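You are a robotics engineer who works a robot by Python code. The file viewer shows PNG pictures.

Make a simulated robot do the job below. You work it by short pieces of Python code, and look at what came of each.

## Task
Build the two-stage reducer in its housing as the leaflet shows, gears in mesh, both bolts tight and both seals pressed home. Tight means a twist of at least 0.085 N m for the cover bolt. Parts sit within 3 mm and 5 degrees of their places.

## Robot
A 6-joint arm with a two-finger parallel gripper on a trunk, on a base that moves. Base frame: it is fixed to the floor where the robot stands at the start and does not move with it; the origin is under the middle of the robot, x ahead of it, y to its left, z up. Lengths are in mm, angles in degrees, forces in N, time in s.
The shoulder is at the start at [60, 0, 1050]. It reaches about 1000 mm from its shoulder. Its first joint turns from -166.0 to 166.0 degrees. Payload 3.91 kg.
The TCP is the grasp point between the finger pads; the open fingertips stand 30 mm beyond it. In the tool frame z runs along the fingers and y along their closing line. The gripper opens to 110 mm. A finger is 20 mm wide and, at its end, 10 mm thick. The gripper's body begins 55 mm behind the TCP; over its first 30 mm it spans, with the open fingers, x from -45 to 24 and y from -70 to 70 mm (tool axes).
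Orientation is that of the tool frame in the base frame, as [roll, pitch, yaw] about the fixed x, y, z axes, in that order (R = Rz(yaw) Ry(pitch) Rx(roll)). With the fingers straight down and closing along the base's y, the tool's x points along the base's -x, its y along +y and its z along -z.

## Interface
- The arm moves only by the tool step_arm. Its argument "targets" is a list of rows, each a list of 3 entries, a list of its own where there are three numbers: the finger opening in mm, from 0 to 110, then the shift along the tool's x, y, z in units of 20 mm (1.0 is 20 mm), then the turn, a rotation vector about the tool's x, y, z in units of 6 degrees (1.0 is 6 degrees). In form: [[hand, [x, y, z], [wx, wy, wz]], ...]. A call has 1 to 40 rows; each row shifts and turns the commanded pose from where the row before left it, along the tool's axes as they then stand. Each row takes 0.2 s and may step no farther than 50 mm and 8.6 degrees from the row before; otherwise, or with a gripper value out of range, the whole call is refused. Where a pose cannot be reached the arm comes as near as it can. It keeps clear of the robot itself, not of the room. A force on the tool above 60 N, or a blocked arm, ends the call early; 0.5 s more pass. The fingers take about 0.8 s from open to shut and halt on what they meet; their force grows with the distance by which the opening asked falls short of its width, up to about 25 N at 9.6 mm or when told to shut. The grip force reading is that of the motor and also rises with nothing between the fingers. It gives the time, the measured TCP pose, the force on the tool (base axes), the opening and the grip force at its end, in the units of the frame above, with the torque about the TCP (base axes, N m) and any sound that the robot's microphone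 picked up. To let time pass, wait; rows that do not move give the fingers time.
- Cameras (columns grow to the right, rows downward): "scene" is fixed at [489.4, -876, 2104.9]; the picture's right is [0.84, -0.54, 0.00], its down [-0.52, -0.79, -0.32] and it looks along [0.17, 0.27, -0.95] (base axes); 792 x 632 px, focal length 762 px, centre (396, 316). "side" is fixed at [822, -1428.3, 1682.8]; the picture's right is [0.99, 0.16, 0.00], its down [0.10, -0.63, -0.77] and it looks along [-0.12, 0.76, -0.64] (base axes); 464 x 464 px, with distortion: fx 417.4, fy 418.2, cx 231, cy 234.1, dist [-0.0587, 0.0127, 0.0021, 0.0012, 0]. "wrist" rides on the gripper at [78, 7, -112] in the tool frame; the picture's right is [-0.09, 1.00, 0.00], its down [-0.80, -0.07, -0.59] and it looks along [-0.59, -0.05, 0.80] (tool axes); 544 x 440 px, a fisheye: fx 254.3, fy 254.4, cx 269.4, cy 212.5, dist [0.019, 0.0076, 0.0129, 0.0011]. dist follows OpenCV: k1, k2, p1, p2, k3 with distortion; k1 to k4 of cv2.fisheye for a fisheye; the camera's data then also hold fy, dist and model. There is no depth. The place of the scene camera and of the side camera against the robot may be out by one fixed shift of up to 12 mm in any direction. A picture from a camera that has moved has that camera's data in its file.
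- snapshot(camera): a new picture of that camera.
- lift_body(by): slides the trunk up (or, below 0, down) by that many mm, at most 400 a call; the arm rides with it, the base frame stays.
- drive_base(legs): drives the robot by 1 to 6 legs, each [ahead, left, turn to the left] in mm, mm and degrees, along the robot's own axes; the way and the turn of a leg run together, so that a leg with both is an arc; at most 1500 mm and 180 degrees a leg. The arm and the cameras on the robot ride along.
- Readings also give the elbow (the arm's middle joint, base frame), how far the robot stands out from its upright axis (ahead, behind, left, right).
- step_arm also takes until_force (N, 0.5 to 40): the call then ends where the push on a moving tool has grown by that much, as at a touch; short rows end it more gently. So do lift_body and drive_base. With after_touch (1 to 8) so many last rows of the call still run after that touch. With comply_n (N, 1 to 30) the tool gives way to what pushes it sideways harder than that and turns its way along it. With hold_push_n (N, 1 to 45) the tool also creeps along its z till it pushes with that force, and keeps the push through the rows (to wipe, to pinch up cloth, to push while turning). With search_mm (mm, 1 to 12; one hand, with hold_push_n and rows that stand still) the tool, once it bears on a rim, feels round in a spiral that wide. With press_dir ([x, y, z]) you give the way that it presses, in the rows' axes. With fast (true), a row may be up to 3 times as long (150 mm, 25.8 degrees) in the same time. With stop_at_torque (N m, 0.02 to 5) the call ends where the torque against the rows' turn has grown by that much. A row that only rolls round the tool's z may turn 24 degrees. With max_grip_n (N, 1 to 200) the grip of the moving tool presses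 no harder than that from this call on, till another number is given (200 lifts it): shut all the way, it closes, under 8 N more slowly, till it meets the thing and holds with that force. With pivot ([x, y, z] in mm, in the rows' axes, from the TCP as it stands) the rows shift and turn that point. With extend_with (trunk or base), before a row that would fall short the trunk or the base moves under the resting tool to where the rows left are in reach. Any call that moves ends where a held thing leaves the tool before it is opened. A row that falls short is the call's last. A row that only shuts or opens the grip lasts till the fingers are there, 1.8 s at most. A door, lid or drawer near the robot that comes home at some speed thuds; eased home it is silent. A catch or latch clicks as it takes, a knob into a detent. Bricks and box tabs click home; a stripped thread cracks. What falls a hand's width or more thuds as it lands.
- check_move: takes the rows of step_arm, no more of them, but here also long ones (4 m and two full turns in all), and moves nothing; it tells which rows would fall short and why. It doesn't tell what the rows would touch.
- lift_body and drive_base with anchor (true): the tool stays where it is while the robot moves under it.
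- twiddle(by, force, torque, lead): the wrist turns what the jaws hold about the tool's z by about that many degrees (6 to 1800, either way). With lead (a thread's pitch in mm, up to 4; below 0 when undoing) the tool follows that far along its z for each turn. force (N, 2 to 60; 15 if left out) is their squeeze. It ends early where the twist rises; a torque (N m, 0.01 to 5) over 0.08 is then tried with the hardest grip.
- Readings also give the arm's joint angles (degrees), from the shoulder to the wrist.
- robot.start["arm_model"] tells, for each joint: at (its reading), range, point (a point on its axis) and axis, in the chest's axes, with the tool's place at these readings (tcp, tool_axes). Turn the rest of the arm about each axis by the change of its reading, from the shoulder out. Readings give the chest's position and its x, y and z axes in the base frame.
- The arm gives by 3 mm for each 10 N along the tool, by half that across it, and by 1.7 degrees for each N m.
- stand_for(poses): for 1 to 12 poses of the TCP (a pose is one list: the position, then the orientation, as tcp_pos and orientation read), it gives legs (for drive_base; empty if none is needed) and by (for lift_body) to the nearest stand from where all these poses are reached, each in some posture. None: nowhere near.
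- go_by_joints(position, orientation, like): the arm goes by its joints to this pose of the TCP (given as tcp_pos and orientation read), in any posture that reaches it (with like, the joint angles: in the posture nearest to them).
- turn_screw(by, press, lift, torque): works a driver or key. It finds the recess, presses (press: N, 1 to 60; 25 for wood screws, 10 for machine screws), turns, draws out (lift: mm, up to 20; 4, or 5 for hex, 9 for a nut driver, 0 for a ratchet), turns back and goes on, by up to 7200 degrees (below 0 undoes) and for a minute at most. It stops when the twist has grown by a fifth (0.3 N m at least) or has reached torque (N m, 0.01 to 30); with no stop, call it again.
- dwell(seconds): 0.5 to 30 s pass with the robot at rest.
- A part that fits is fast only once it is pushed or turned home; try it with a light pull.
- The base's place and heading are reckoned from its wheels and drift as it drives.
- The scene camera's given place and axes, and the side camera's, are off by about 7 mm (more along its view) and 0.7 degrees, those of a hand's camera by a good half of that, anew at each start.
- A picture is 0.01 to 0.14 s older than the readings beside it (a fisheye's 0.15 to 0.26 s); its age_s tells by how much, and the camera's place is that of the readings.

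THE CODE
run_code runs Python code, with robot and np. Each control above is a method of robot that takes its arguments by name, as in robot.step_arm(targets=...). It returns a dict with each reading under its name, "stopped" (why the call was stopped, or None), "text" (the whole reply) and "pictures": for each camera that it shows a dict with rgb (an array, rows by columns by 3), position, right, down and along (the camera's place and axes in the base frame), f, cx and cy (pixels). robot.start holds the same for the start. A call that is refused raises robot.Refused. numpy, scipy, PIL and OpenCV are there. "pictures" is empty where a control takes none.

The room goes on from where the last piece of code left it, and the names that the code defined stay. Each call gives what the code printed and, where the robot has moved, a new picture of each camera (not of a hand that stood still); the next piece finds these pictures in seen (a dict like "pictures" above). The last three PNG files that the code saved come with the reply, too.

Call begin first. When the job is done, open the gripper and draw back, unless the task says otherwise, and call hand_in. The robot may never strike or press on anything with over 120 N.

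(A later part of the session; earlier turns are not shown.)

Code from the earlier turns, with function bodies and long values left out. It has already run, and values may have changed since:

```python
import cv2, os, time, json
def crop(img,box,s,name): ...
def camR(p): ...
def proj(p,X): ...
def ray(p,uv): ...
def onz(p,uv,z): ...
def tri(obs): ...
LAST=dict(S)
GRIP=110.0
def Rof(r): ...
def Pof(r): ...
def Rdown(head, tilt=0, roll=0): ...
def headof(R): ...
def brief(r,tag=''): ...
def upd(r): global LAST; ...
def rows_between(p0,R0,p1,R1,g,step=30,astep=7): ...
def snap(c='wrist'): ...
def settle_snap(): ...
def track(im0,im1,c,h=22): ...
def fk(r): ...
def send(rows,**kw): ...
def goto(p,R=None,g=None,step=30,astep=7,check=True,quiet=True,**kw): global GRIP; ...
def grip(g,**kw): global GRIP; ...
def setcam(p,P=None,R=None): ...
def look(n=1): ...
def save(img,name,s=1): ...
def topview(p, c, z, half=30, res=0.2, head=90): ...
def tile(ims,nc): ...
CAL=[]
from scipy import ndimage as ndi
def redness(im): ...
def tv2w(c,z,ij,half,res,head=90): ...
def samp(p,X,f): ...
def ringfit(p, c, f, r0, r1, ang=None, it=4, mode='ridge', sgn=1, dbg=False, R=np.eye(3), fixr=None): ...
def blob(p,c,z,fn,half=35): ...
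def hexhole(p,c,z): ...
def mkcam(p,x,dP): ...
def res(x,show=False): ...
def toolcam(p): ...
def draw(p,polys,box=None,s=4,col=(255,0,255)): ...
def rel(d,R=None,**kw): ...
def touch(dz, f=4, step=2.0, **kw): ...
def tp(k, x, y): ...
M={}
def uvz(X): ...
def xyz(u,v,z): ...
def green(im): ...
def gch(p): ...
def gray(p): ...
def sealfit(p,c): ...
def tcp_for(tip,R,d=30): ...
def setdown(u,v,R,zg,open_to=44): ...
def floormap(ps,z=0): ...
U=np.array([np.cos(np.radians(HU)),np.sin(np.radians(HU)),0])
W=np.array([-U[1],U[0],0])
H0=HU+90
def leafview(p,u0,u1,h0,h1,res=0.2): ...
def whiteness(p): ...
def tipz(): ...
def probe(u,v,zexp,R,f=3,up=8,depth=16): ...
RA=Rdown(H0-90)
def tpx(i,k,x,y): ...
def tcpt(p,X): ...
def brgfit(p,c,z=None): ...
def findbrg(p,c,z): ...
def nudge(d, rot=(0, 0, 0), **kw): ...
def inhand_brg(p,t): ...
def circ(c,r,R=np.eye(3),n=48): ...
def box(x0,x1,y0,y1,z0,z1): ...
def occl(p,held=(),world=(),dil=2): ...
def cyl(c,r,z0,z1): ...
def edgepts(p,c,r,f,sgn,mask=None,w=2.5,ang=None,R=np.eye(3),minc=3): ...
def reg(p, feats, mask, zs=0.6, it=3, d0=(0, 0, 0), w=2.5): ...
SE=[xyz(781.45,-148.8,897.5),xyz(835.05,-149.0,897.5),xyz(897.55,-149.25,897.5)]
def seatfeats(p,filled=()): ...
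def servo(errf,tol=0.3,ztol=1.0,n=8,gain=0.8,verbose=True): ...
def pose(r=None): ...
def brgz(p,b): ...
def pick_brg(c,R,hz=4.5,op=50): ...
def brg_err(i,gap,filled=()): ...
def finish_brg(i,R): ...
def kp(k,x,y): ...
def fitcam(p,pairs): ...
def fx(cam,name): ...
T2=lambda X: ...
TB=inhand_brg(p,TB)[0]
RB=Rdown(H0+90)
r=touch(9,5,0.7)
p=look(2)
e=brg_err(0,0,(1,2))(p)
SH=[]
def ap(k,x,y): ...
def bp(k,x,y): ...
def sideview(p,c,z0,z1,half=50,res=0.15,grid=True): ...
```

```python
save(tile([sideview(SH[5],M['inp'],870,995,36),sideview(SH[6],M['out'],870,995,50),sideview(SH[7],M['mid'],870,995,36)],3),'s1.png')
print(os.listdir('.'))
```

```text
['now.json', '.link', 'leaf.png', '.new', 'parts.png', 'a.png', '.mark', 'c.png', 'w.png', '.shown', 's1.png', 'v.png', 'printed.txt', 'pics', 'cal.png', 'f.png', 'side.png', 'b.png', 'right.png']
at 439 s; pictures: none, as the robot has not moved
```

View /workdir/runs/start0/s1.png

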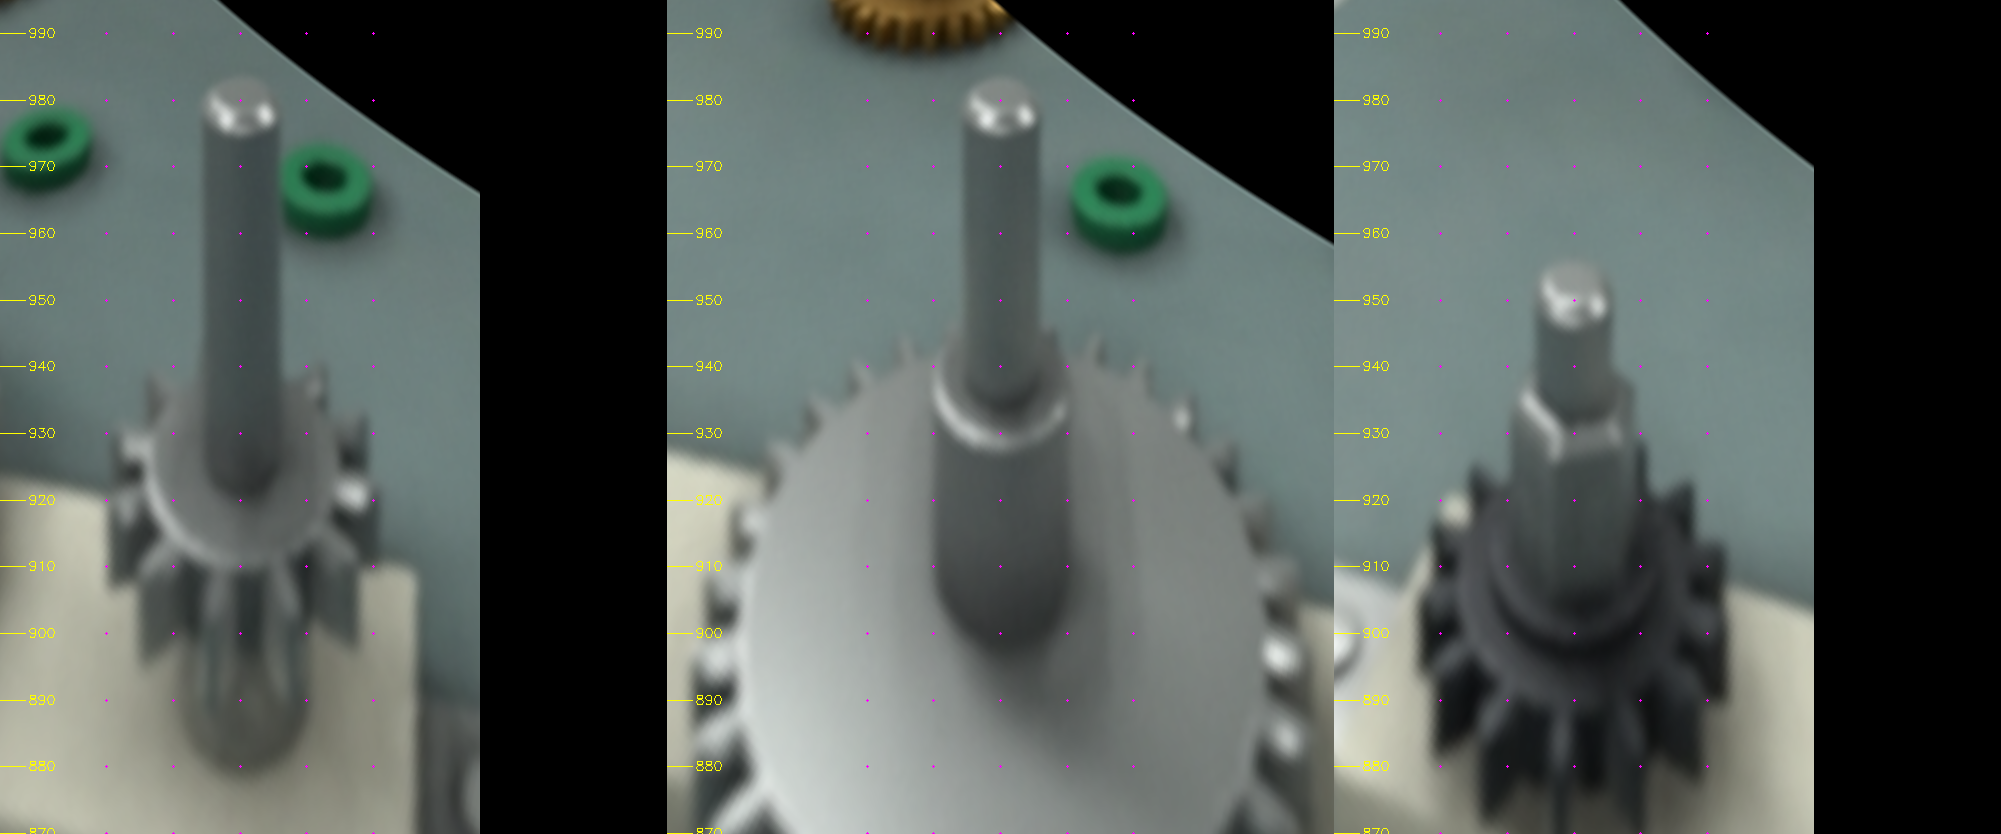

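```python
def axisfit(views,c,zs,r=6):
    A=[];b=[]
    for p in views:
        d=np.array(c)-p['position'];d[2]=0;h=np.linalg.norm(d)
        if h<60: continue
        d/=h;rt=np.array([d[1],-d[0],0]);xs=np.arange(-r-4,r+4,.1);f=p['rgb'].astype(np.float32);mk=occl(p);o=[]
        for z in zs:
            X=np.array([c[0],c[1],z])+xs[:,None]*rt;uv=np.round(proj(p,X)).astype(int)
            if (uv<2).any() or (uv[:,0]>541).any() or (uv[:,1]>437).any() or mk[uv[:,1],uv[:,0]].any(): continue
            g=sum(ndi.gaussian_filter1d(samp(p,X,f[...,k]),3,order=1)**2 for k in range(3));n=len(xs)//2
            L=xs[5:n-30][g[5:n-30].argmax()];Rr=xs[n+30:-5][g[n+30:-5].argmax()]
            if abs(Rr-L-2*r)<1.2: o.append((L+Rr)/2)
        if len(o)>=3: A.append(rt[:2]);b.append(np.median(o))
    A=np.array(A);x=np.linalg.lstsq(A,b,rcond=None)[0];return np.array([c[0]+x[0],c[1]+x[1],c[2]]),np.round(A@x-b,2)
for n,zs in (('inp',range(950,972,2)),('out',range(955,972,2)),('mid',range(941,947))):
    c,e=axisfit(SH,M[n],zs);print(n,uvz(c),e)
c=M['out']=axisfit(SH,M['out'],range(955,972,2))[0]
goto([c[0],c[1],1040],Rdown(H0),g=34);goto([c[0],c[1],1022],RA,step=10)
goto([c[0],c[1],977],RA,step=5,until_force=4);brief(LAST)
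p=look(3);print(tcpt(p,c))
def shaftdraw(c,prof,dz=0): return [circ([c[0],c[1],z+dz],r) for z,r in prof]
PO=[(979.5,4.5),(938,9.5),(908,38.5)]
save(draw(p,shaftdraw(c,PO),(170,60,370,245),5),'a.png')
```

```text
inp [609.48 -88.8  979.45] [ 0.02 -0.02 -0.  ]
out [519.51 -88.45 979.38] [ 0.11  0.12  0.03 -0.07]
mid [414.61 -88.69 951.35] [-0.5   0.54 -0.08]
 t 448.1 p [367.7, -378.2, 975.9] head -36.0 zax [-0.1 -0. ] F [-0.2, -0.3, 0.2] T [-0.03, 0.02, -0.01] w 33.6 g 0.0   
[-0.66  0.74 -2.93]
at 449 s; pictures: scene, wrist, side, a.png
```

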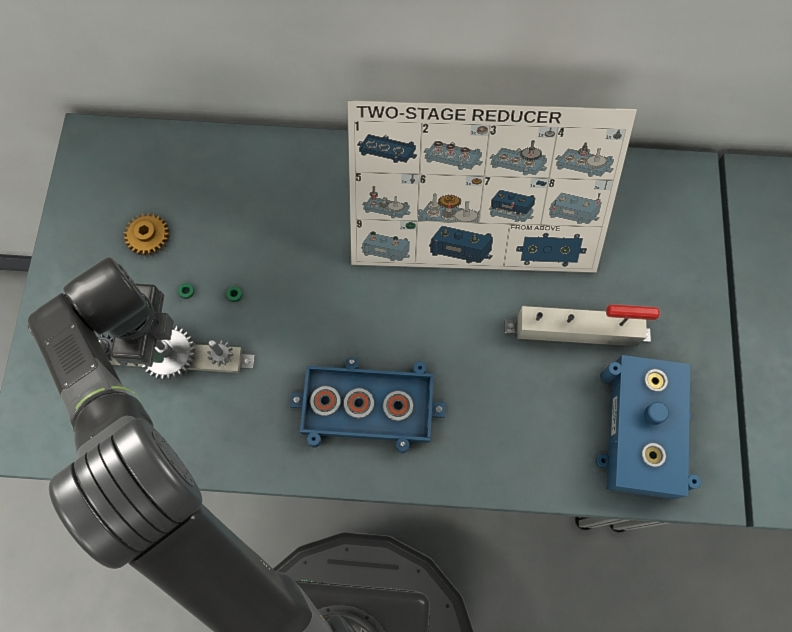

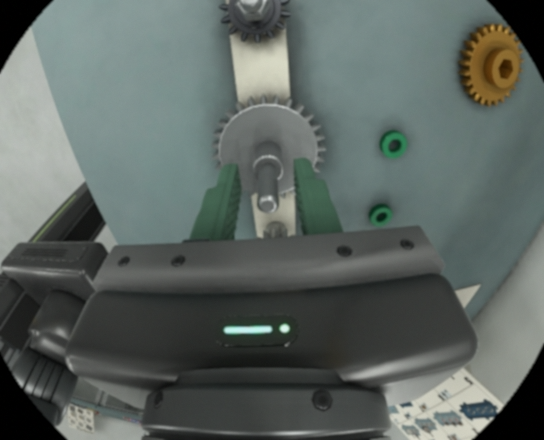

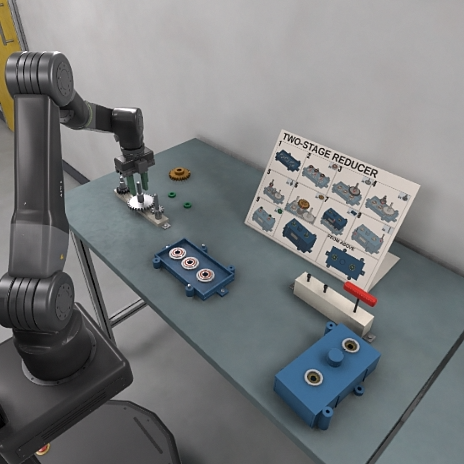

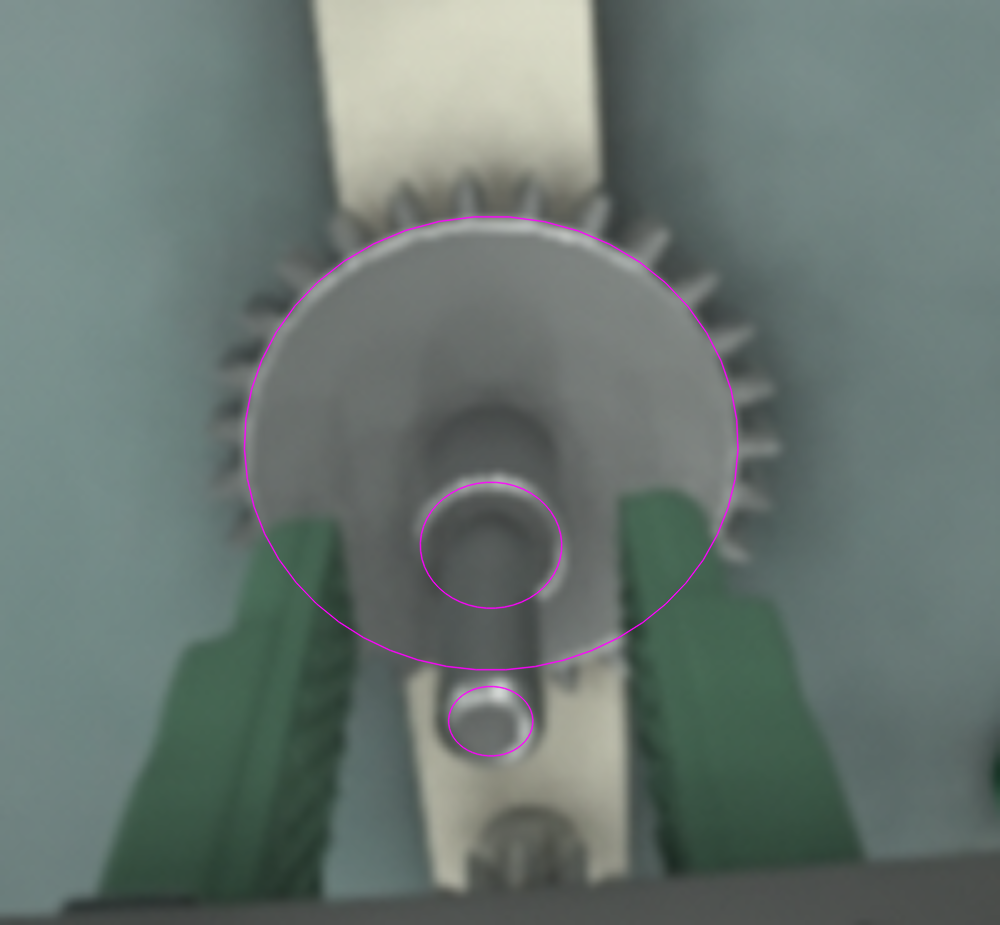

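```python
nudge((c-p['P'])*[.8,.8,0]);p=look(2);print(tcpt(p,c))
r=grip(0,max_grip_n=200);brief(r)
pg=look(3);TS=tcpt(pg,c);print(TS,pg['r']['ft_force'],pg['r']['grip_width'],pg['r']['grasp_force']);ZG=pg['P'][2]
r=send([[GRIP,[0,0,-.1],[0,0,0]]]*10,until_force=15);brief(r)
r=upd(robot.dwell(seconds=1));print(r['text'])
p=look(3)
tc=toolcam(p)
save(np.hstack([draw(toolcam(q),[circ([TS[0],TS[1],ZG-z],r_) for z,r_ in PO],(190,70,350,230),5) for q in (pg,p)]),'a.png')
```

```text
[ 0.22  0.44 -3.18]
 t 450.4 p [368.3, -377.9, 977.2] head -36.1 zax [0.1 0.3] F [0.4, 1.1, -0.2] T [0.02, 0.02, 0.02] w 11.9 g 24.5   
[ 0.76  0.55 -2.93] [1.1, 1.3, 0.4] 11.8 25.1
 t 453.3 p [370.1, -376.0, 994.9] head -36.1 zax [0.1 0.3] F [-0.5, 0.6, -5.5] T [0.0, -0.02, 0.01] w 11.8 g 24.7   
time: 454.3
tcp_pos: [370.0, -376.0, 994.7]
orientation: [179.8, -0.1, 143.9]
ft_force: [0.0, 0.5, -7.1]
mean force: [-0.1, 0.1, -6.5]
torque: [-0.03, -0.01, -0.02]
grip_width: 11.8
grasp_force: 24.6
joint angles: [-42.9, 40.7, 0.0, 75.9, -0.1, 63.0, 131.8]
elbow: [335.4, -685.5, 1407.0]
trunk travel left (down, up): [-465.0, 75.0]
robot x, y, heading: [322.2, -973.6, 52.9]
stands out: [560.0, 280.0, 427.0, 280.0]
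chest position: [323.4, -971.1, 1049.0]
chest axes: [[0.6033, 0.7975, -0.0013], [-0.7975, 0.6033, -0.0015], [-0.0004, 0.0019, 1.0]]
at 455 s; pictures: scene, wrist, side, a.png
```

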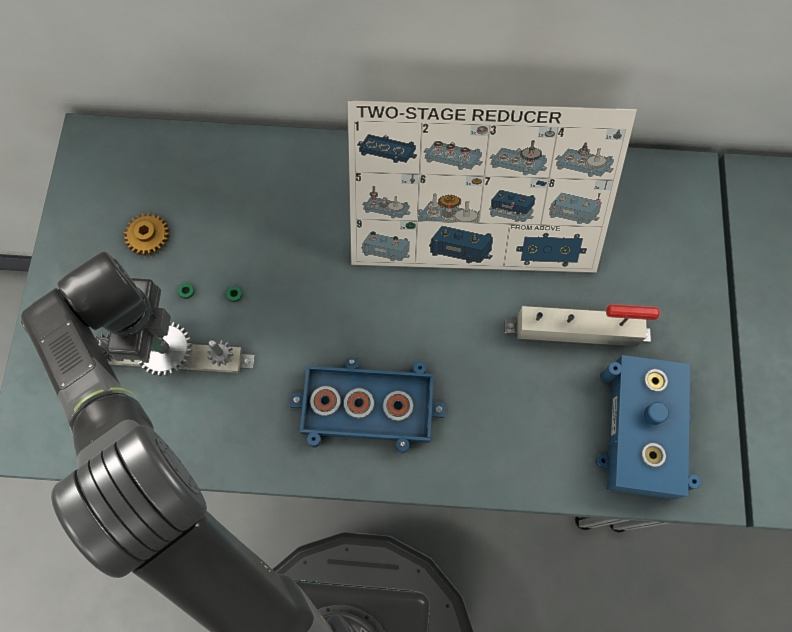

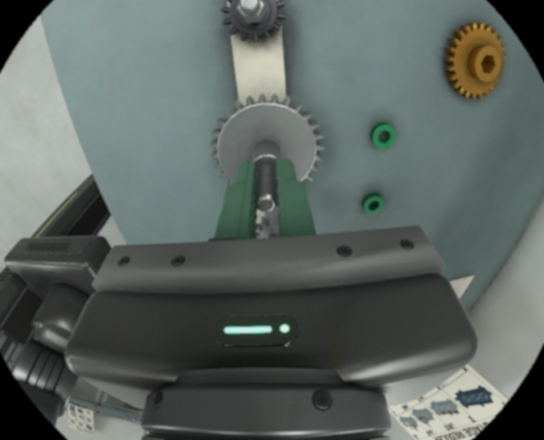

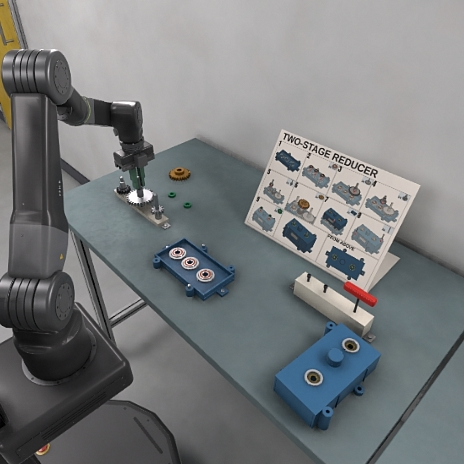

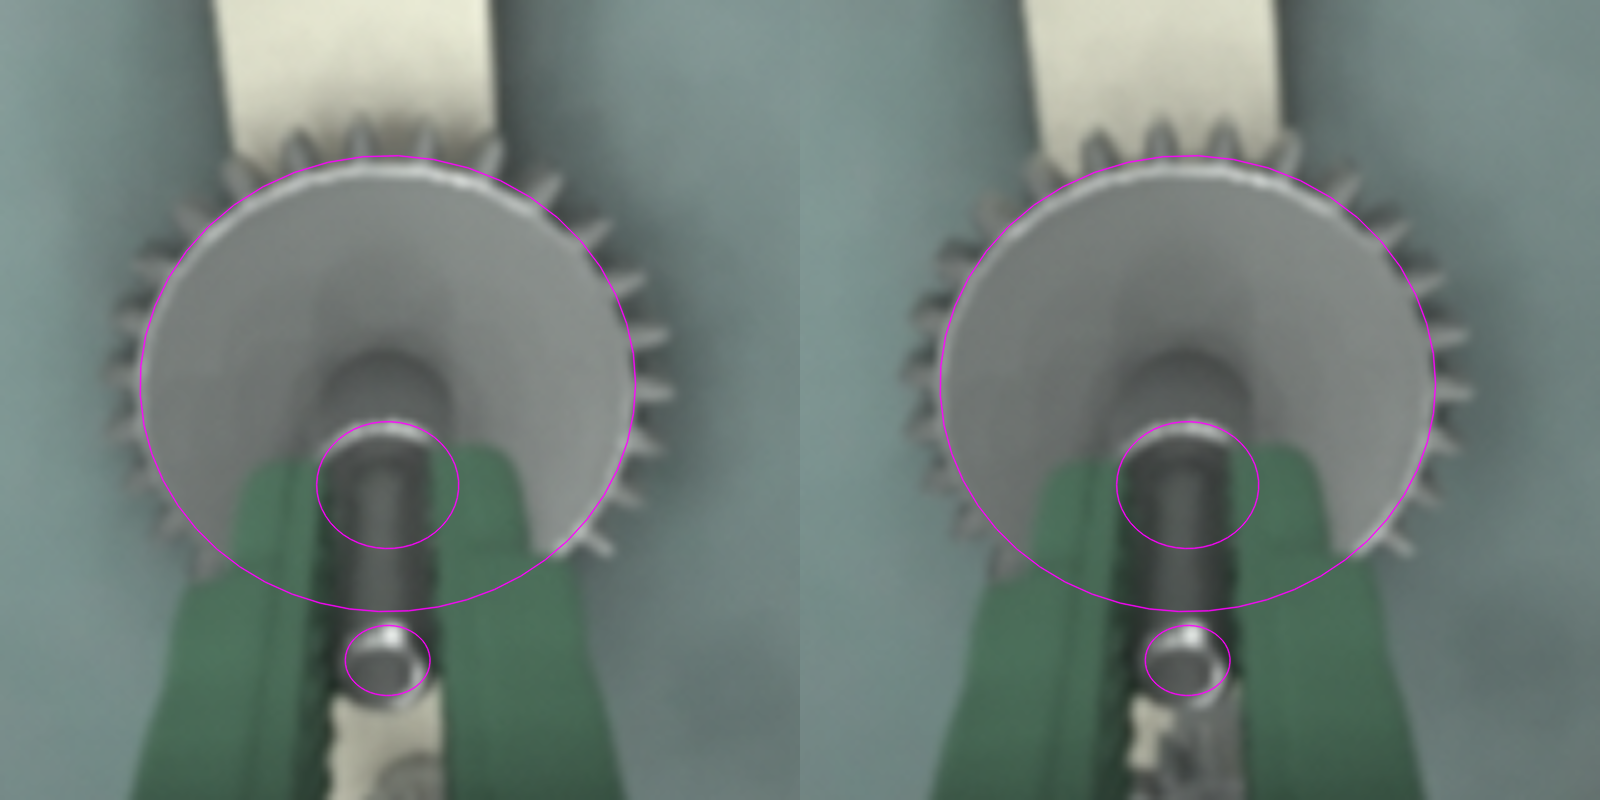

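```python
TS=np.array([0.4,0.1,TS[2]]);LB_=ZG-881.0
rel([0,0,110],step=12)
goto([SE[2][0],SE[2][1],1100],RA,step=18)
goto([SE[2][0],SE[2][1],901+LB_+8],RA,step=10,until_force=5);brief(LAST)
BT=[c*[1,1,0]+[0,0,901.0] for c in SE]
def bfeats(p,idx):
    f=redness(p['rgb']);o=[]
    for i in idx: o+=[(BT[i],RI,f,1),(BT[i],RO,f,-1),(SE[i],23.8,whiteness(p),-1)]
    return o
q=HVb=CAL[14];cb=brgfit(q,[548.9,-265.2,890.04])[0];RI=ringfit(q,cb,redness(q['rgb']),7.5,12.5,mode='edge',sgn=1)[1];RO=ringfit(q,cb,redness(q['rgb']),12.5,17.5,mode='edge',sgn=-1)[1];print(RI,RO)
def shaft_err(i,gap,idx,held,world=()):
    def f(p):
        mk=occl(p,held,world);d=reg(p,bfeats(p,idx),mk,w=2.0);f.d=d
        return BT[i]+d[0]+[0,0,gap]-(p['P']+p['R']@np.array([TS[0],TS[1],LB_]))
    return f
ef=shaft_err(2,3,(0,1),[cyl(TS,46,ZG-909,ZG-894)])
p,e=servo(ef,tol=0.35);print(ef.d)
save(draw(p,[circ(BT[i]+ef.d[0],r_) for i in(0,1) for r_ in(RI,RO)]+[p['P']+circ([TS[0],TS[1],ZG-z],r_)@p['R'].T for z,r_ in PO],(170,0,370,230),4),'a.png')
```

```text
t 466.8 p [638.9, -644.9, 1005.3] head -35.9 zax [-0.3 -0.1] F [0.1, -1.4, -6.0] T [0.02, 0.02, -0.02] w 11.8 g 25.3   
10.139776551995151 14.966764100455515
  err [ 2.45 -1.45 -6.95]
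  err [ 0.51 -0.33 -1.67]
  err [ 0.35 -0.18  0.09]
  err [ 0.32 -0.23  0.03]
  err [0.02 0.24 0.04]
(array([-0.15, -0.05, -0.44]), 295, 0.12431524584660814)
at 471 s; pictures: scene, wrist, side, a.png
```

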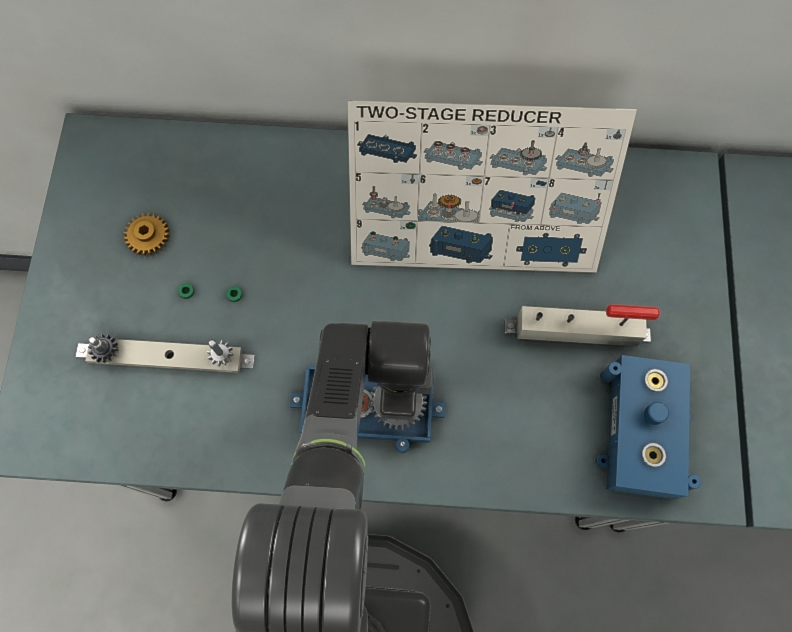

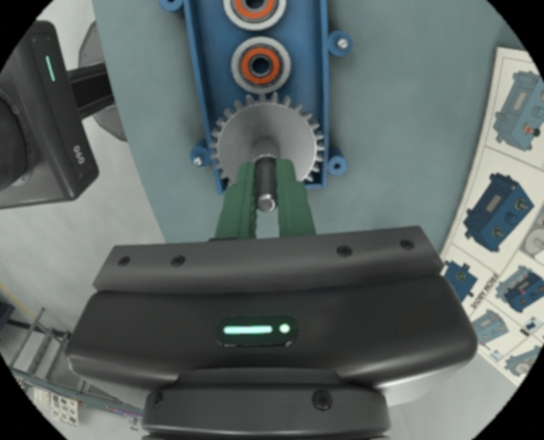

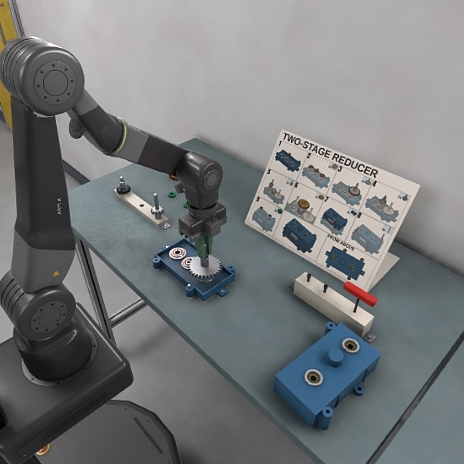

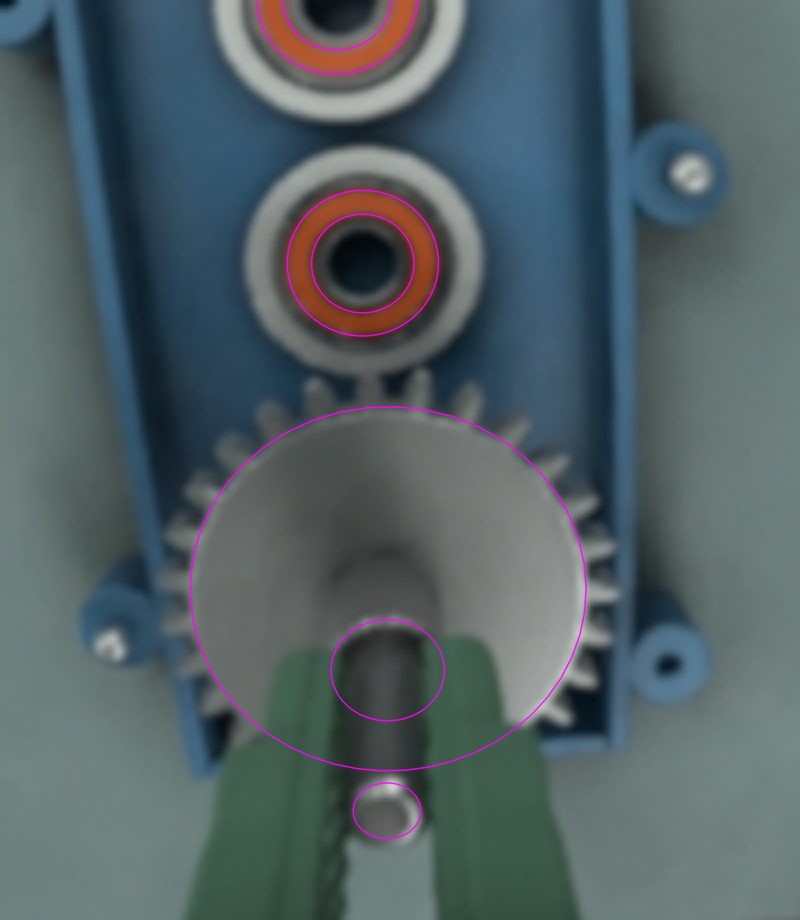

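```python
z0=pose()[0][2]
r=touch(17,8,0.8);brief(r);print(z0,pose()[0][2],pose()[0][2]-ZG)
p=look(2);print(uvz(ef(p)));brief(LAST)
```

```text
t 475.9 p [640.2, -648.5, 982.3] head -35.9 zax [-0.3 -0.1] F [-0.5, 0.5, -1.8] T [0.04, 0.0, -0.02] w 11.8 g 24.3   
998.9617011970416 982.8340985444156 6.389484760927985
[-0.67  0.18 15.76]
 t 476.4 p [640.2, -648.6, 982.3] head -35.9 zax [-0.3 -0. ] F [-1.1, 1.2, -1.1] T [0.05, 0.0, 0.02] w 11.8 g 24.7
at 476 s; pictures: scene, wrist, side
```

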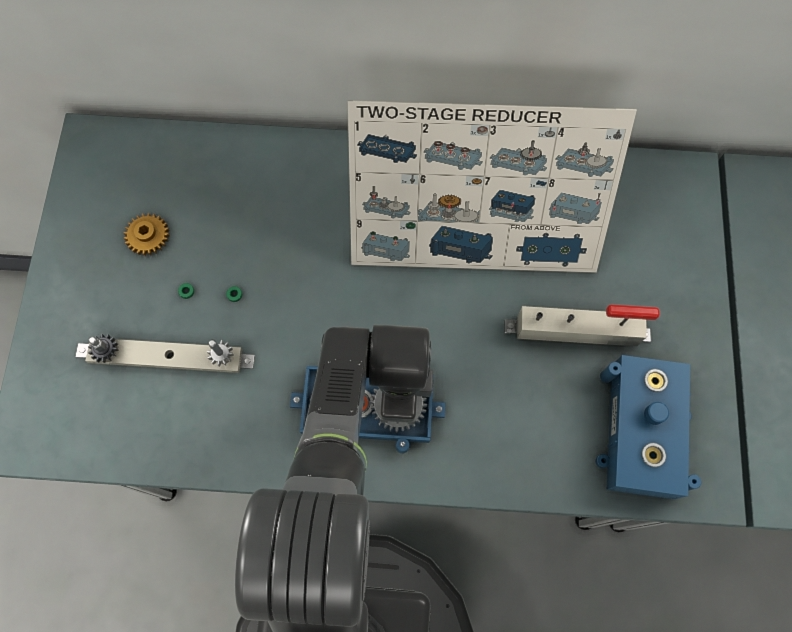

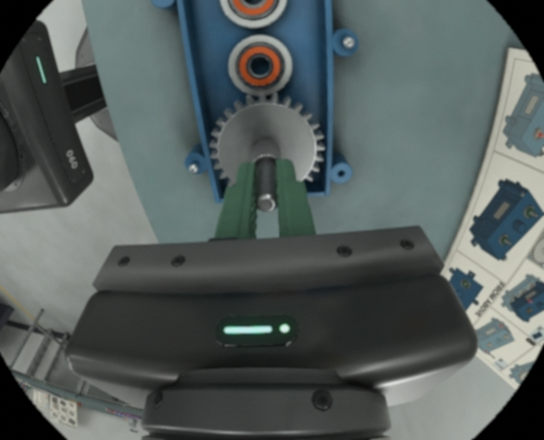

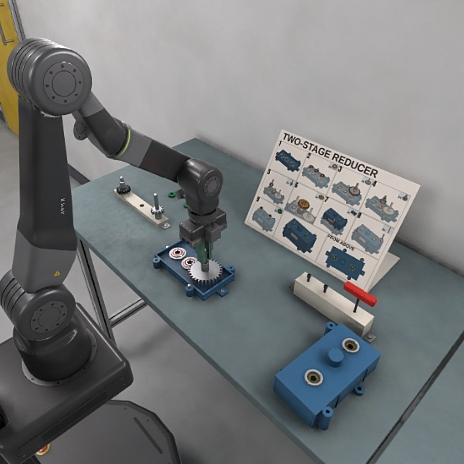

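```python
r=upd(robot.step_arm(targets=[[0,[0,0,0],[0,0,0]]]*12,hold_push_n=10));brief(r);print(pose()[0][2]-ZG)
nudge([0,0,2.0]);brief(LAST)
grip(34);rel([0,0,60],step=8);brief(LAST)
OV=[]
goto(xyz(897,-100,1040),Rdown(H0),g=60);OV.append(look(3))
goto(xyz(800,-149,1035),Rdown(H0-60));OV.append(look(3))
goto(xyz(960,-149,1035),Rdown(H0+60));OV.append(look(3))
c0=SE[2]*[1,1,0]+[0,0,986]
save(tile([draw(q,shaftdraw(c0,PO,6.5),tuple(np.r_[np.clip(proj(q,c0-[0,0,45])[0].astype(int)-[80,75],0,None),np.clip(proj(q,c0-[0,0,45])[0].astype(int)-[80,75],0,None)+[160,150]]),4) for q in OV],3),'a.png')
```

```text
t 479.0 p [639.9, -648.7, 982.3] head -36.0 zax [-0.1 -0.1] F [-0.5, 0.8, 4.0] T [0.01, -0.02, 0.02] w 11.8 g 24.9   
6.39114056126607
 t 479.4 p [639.9, -648.2, 982.3] head -35.9 zax [-0.2 -0.1] F [0.3, -1.2, -2.1] T [-0.08, -0.07, -0.01] w 11.8 g 25.4   
 t 483.0 p [640.4, -648.7, 1042.4] head -36.0 zax [0.1 0.2] F [-0.9, -0.5, 0.1] T [0.01, 0.03, 0.0] w 33.7 g 0.1
at 494 s; pictures: scene, wrist, side, a.png
```

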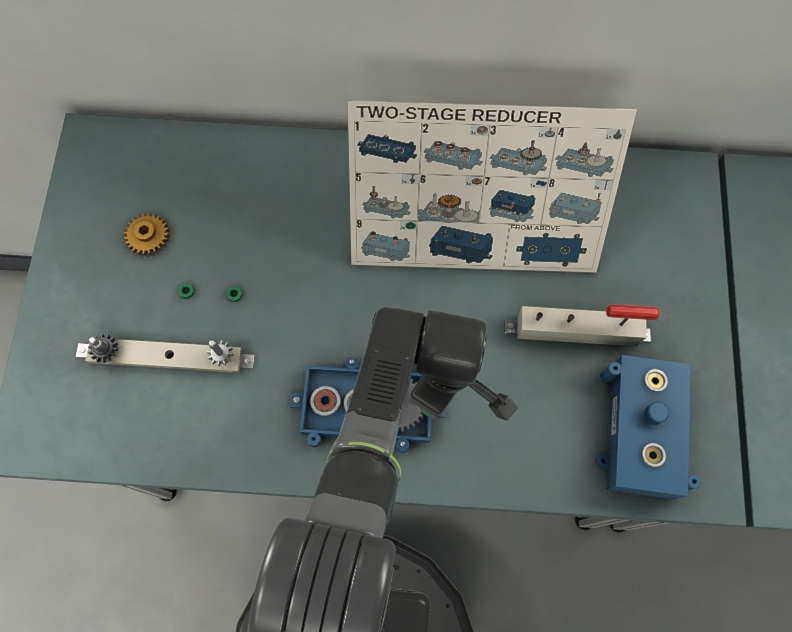

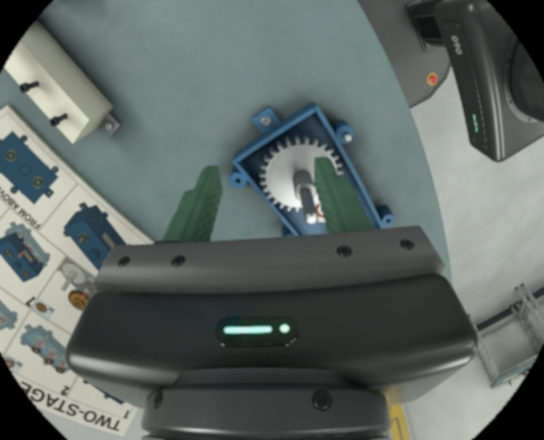

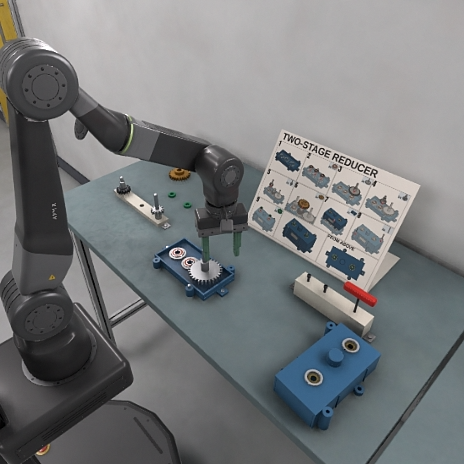

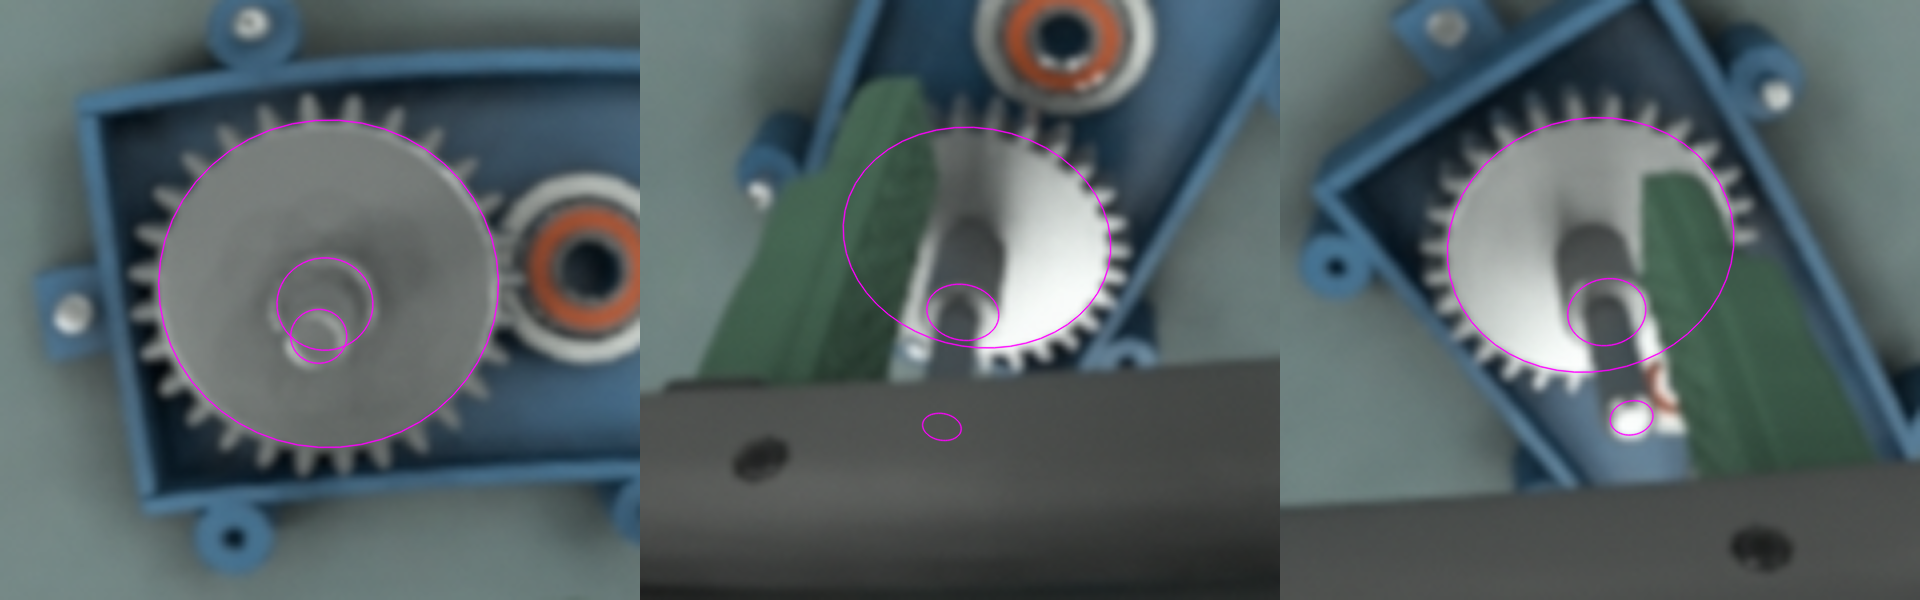

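```python
def phase(p,c,z,rs,N,sgn=1,mask=None,arc=None,f=None):
    # angle (deg, from +u, ccw) of a tooth, modulo the pitch
    f=gray(p) if f is None else f;a=np.arange(0,360,.25) if arc is None else np.arange(arc[0],arc[1],.25)
    E=np.cos(np.radians(a))[:,None]*U+np.sin(np.radians(a))[:,None]*W
    X=np.array([c[0],c[1],z])+E[:,None]*np.array(rs,float)[None,:,None];v=samp(p,X,f).mean(1)*sgn
    uv=np.round(proj(p,X[:,len(rs)//2])).astype(int);ok=(uv[:,0]>2)&(uv[:,0]<541)&(uv[:,1]>2)&(uv[:,1]<437)
    if mask is not None: ok&=mask[np.clip(uv[:,1],0,439),np.clip(uv[:,0],0,543)]==0
    n=int(round(1440/N));sm=ndi.uniform_filter1d(v,n,mode='wrap' if arc is None else 'reflect');w=ndi.minimum_filter1d(ok.astype(float),n,mode='wrap' if arc is None else 'nearest')
    h=((v-sm)*w*np.exp(1j*N*np.radians(a))).sum()/max(w.sum(),1)
    return np.degrees(np.angle(h))/N,abs(h),int(w.sum()/4)
def teeth(c,z,N,ph,r0,r1):
    return [np.array([c[0],c[1],z])+np.outer([r0,r1],np.cos(a)*U+np.sin(a)*W) for a in np.radians(ph+np.arange(N)*360/N)]
def hexa(c,z,ph,af): a=np.radians(ph+np.arange(7)*60);return np.array([c[0],c[1],z])+af/2/np.cos(np.pi/6)*(np.cos(a)[:,None]*U+np.sin(a)[:,None]*W)
def topdraw(p,c,z,half,polys,res=0.1,col=(255,0,255)):
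    im=topview(p,c,z,half,res,H0);n=im.shape[0]
    for X in polys:
        X=np.atleast_2d(X);d=X-p['position'];Y=p['position']+d*((z-p['position'][2])/d[:,2])[:,None]-np.array([c[0],c[1],z])
        ij=np.stack([Y@U/res+(n-1)/2,-(Y@W)/res+(n-1)/2],1);cv2.polylines(im,[np.round(ij*16).astype(np.int32)],False,col,1,cv2.LINE_AA,4)
    return im
for q in OV: print('out',phase(q,SE[2],912.5,[40.5,41.5,42.5],28,1,occl(q)))
PH3=phase(OV[0],SE[2],912.5,[40.5,41.5,42.5],28,1,occl(OV[0]))[0]
c=M['mid'];goto(xyz(700,-120,1050),Rdown(H0));goto(xyz(420,-40,1030),Rdown(H0));goto([*(c+W*76-U*7)[:2],985],Rdown(H0),g=60);pm=look(3)
for q in (pm,SH[2]): print('mid',phase(q,c,906,[19.5,20.5,21.5],14,-1,occl(q)))
PH2=phase(pm,c,906,[19.5,20.5,21.5],14,-1,occl(pm))[0]
save(np.hstack([topdraw(OV[0],SE[2],912.5,52,teeth(SE[2],912.5,28,PH3,46,50),.13),topdraw(pm,c,906,30,teeth(c,906,14,PH2,25,29),.075)]),'a.png')
save(topview(pm,c,935,14,.035,H0),'b.png')
```

```text
out (np.float64(-0.03545275651107932), np.float64(14.031482071284984), 360)
out (np.float64(-4.15995946086931), np.float64(10.22759848014445), 190)
out (np.float64(0.6700493431768539), np.float64(13.098613710624203), 264)
mid (np.float64(-0.09567477510697431), np.float64(11.314423936399109), 360)
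mid (np.float64(-0.4313986966812088), np.float64(14.254653623035145), 360)
at 500 s; pictures: scene, wrist, side, a.png, b.png
```

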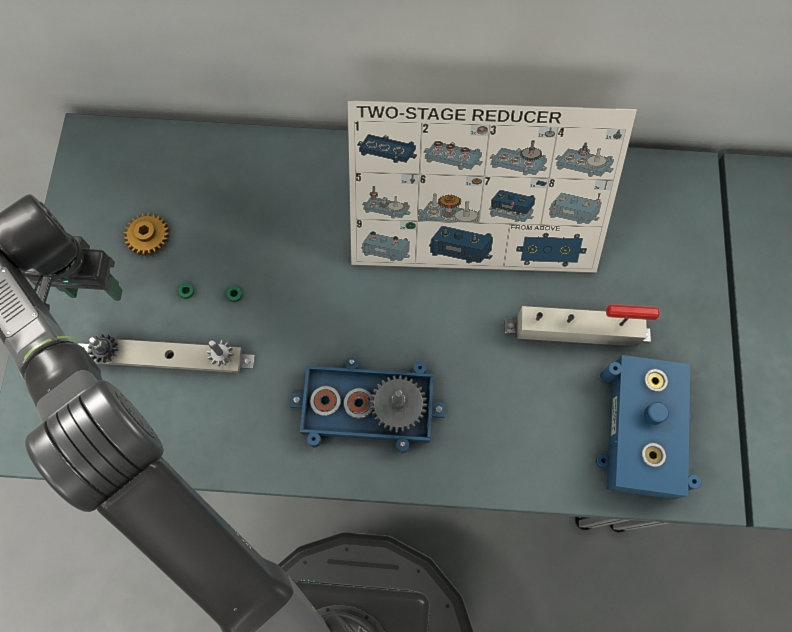

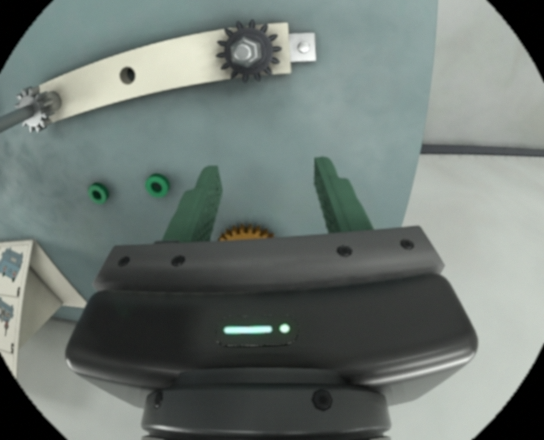

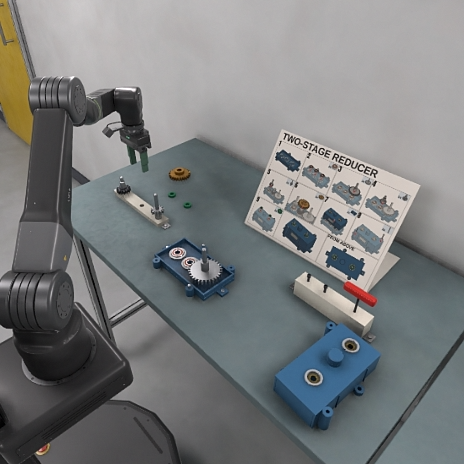

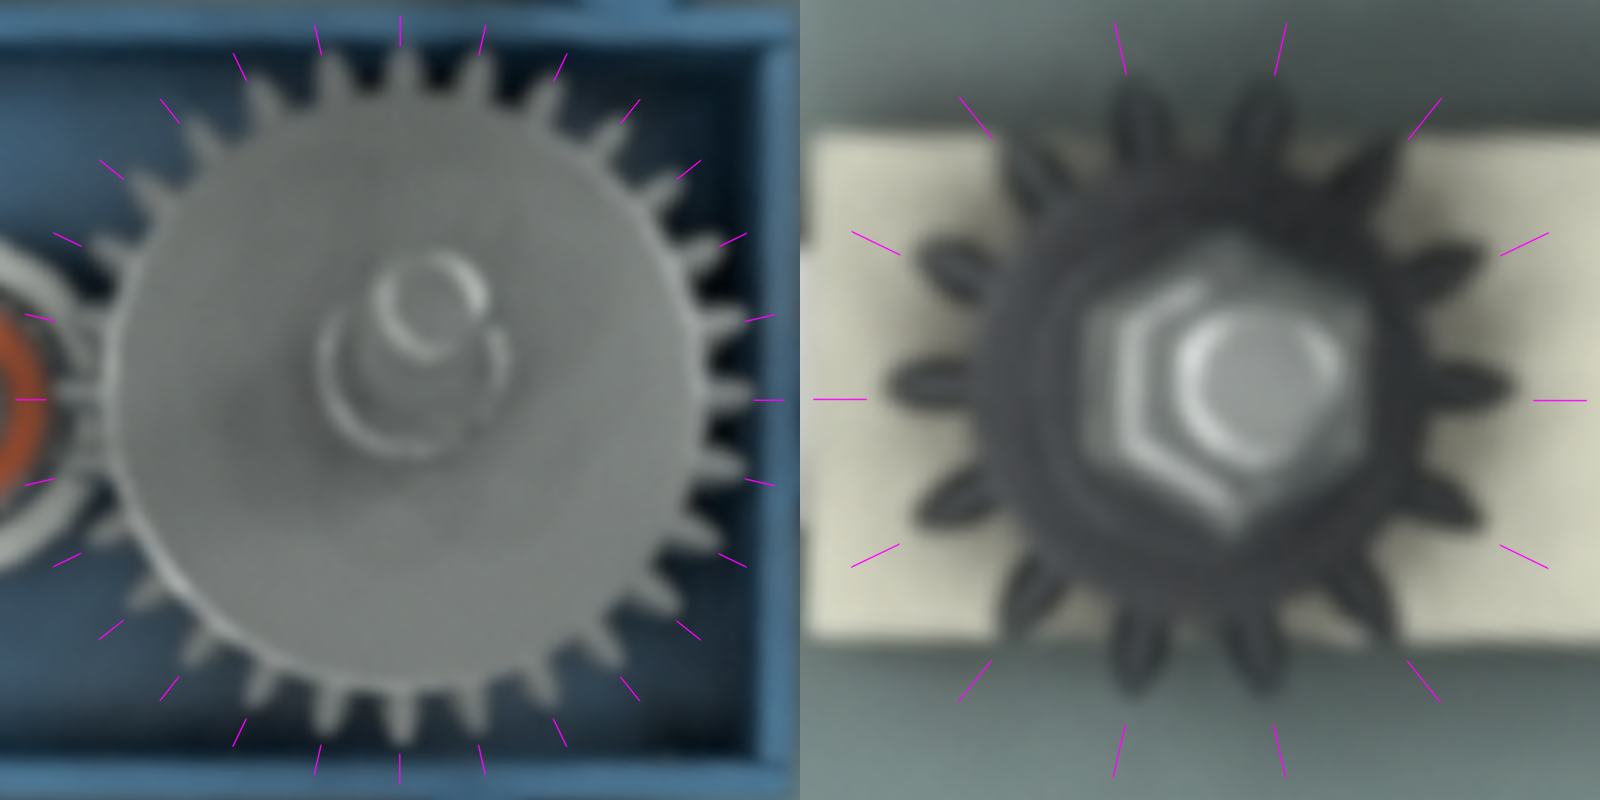

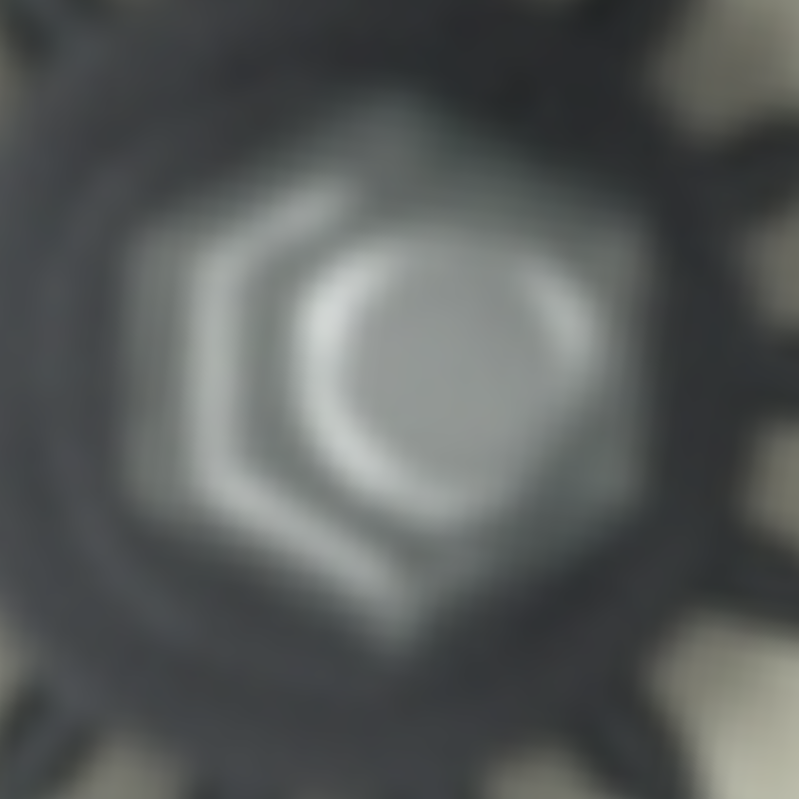

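```python
from scipy.optimize import minimize
def gearcentre(p,c,z,rs,N,sgn,mask=None,f=None):
    s=minimize(lambda x:-phase(p,c+np.r_[x,0],z,rs,N,sgn,mask,f=f)[1],[0,0],method='Nelder-Mead',options=dict(xatol=.02,fatol=1e-3,initial_simplex=[[0,0],[.7,0],[0,.7]]))
    cc=c+np.r_[s.x,0];return cc,phase(p,cc,z,rs,N,sgn,mask,f=f)
for q in (pm,SH[2]): g=gearcentre(q,c,906,[19.5,20.5,21.5,22.5],14,-1,occl(q));print(uvz(g[0]),g[1])
c=xyz(414.6,-88.0,951.3);R=Rdown(H0)
goto([c[0],c[1],1000],R,g=36);goto([c[0],c[1],948],R,step=5,until_force=4);brief(LAST)
p=look(3);g=gearcentre(p,c,906,[19.5,20.5,21.5,22.5],14,-1,occl(p,world=[cyl(c,10,912,952)]));print(uvz(g[0]),g[1],tcpt(p,c))
PM=[(951.3,4.5),(912,13),(908,17.5)]
save(draw(p,shaftdraw(c,PM)+[hexa(c,935,30,16)]+teeth(c,906,14,0,24,28),(200,100,340,230),7),'a.png')
```

```text
[414.63 -87.33 951.35] (np.float64(-0.13025952427025858), np.float64(12.920803160585479), 360)
[414.45 -87.83 951.35] (np.float64(-0.16959565711996422), np.float64(14.204426890424296), 360)
 t 504.2 p [283.0, -314.3, 947.7] head 54.3 zax [-0.1 -0. ] F [-0.3, -1.1, -0.4] T [0.0, 0.01, -0.02] w 35.6 g 0.1   
[413.78 -89.28 951.3 ] (np.float64(-0.10691632646310441), np.float64(14.633684033467741), 126) [-0.2  -1.53 -2.97]
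at 505 s; pictures: scene, wrist, side, a.png
```

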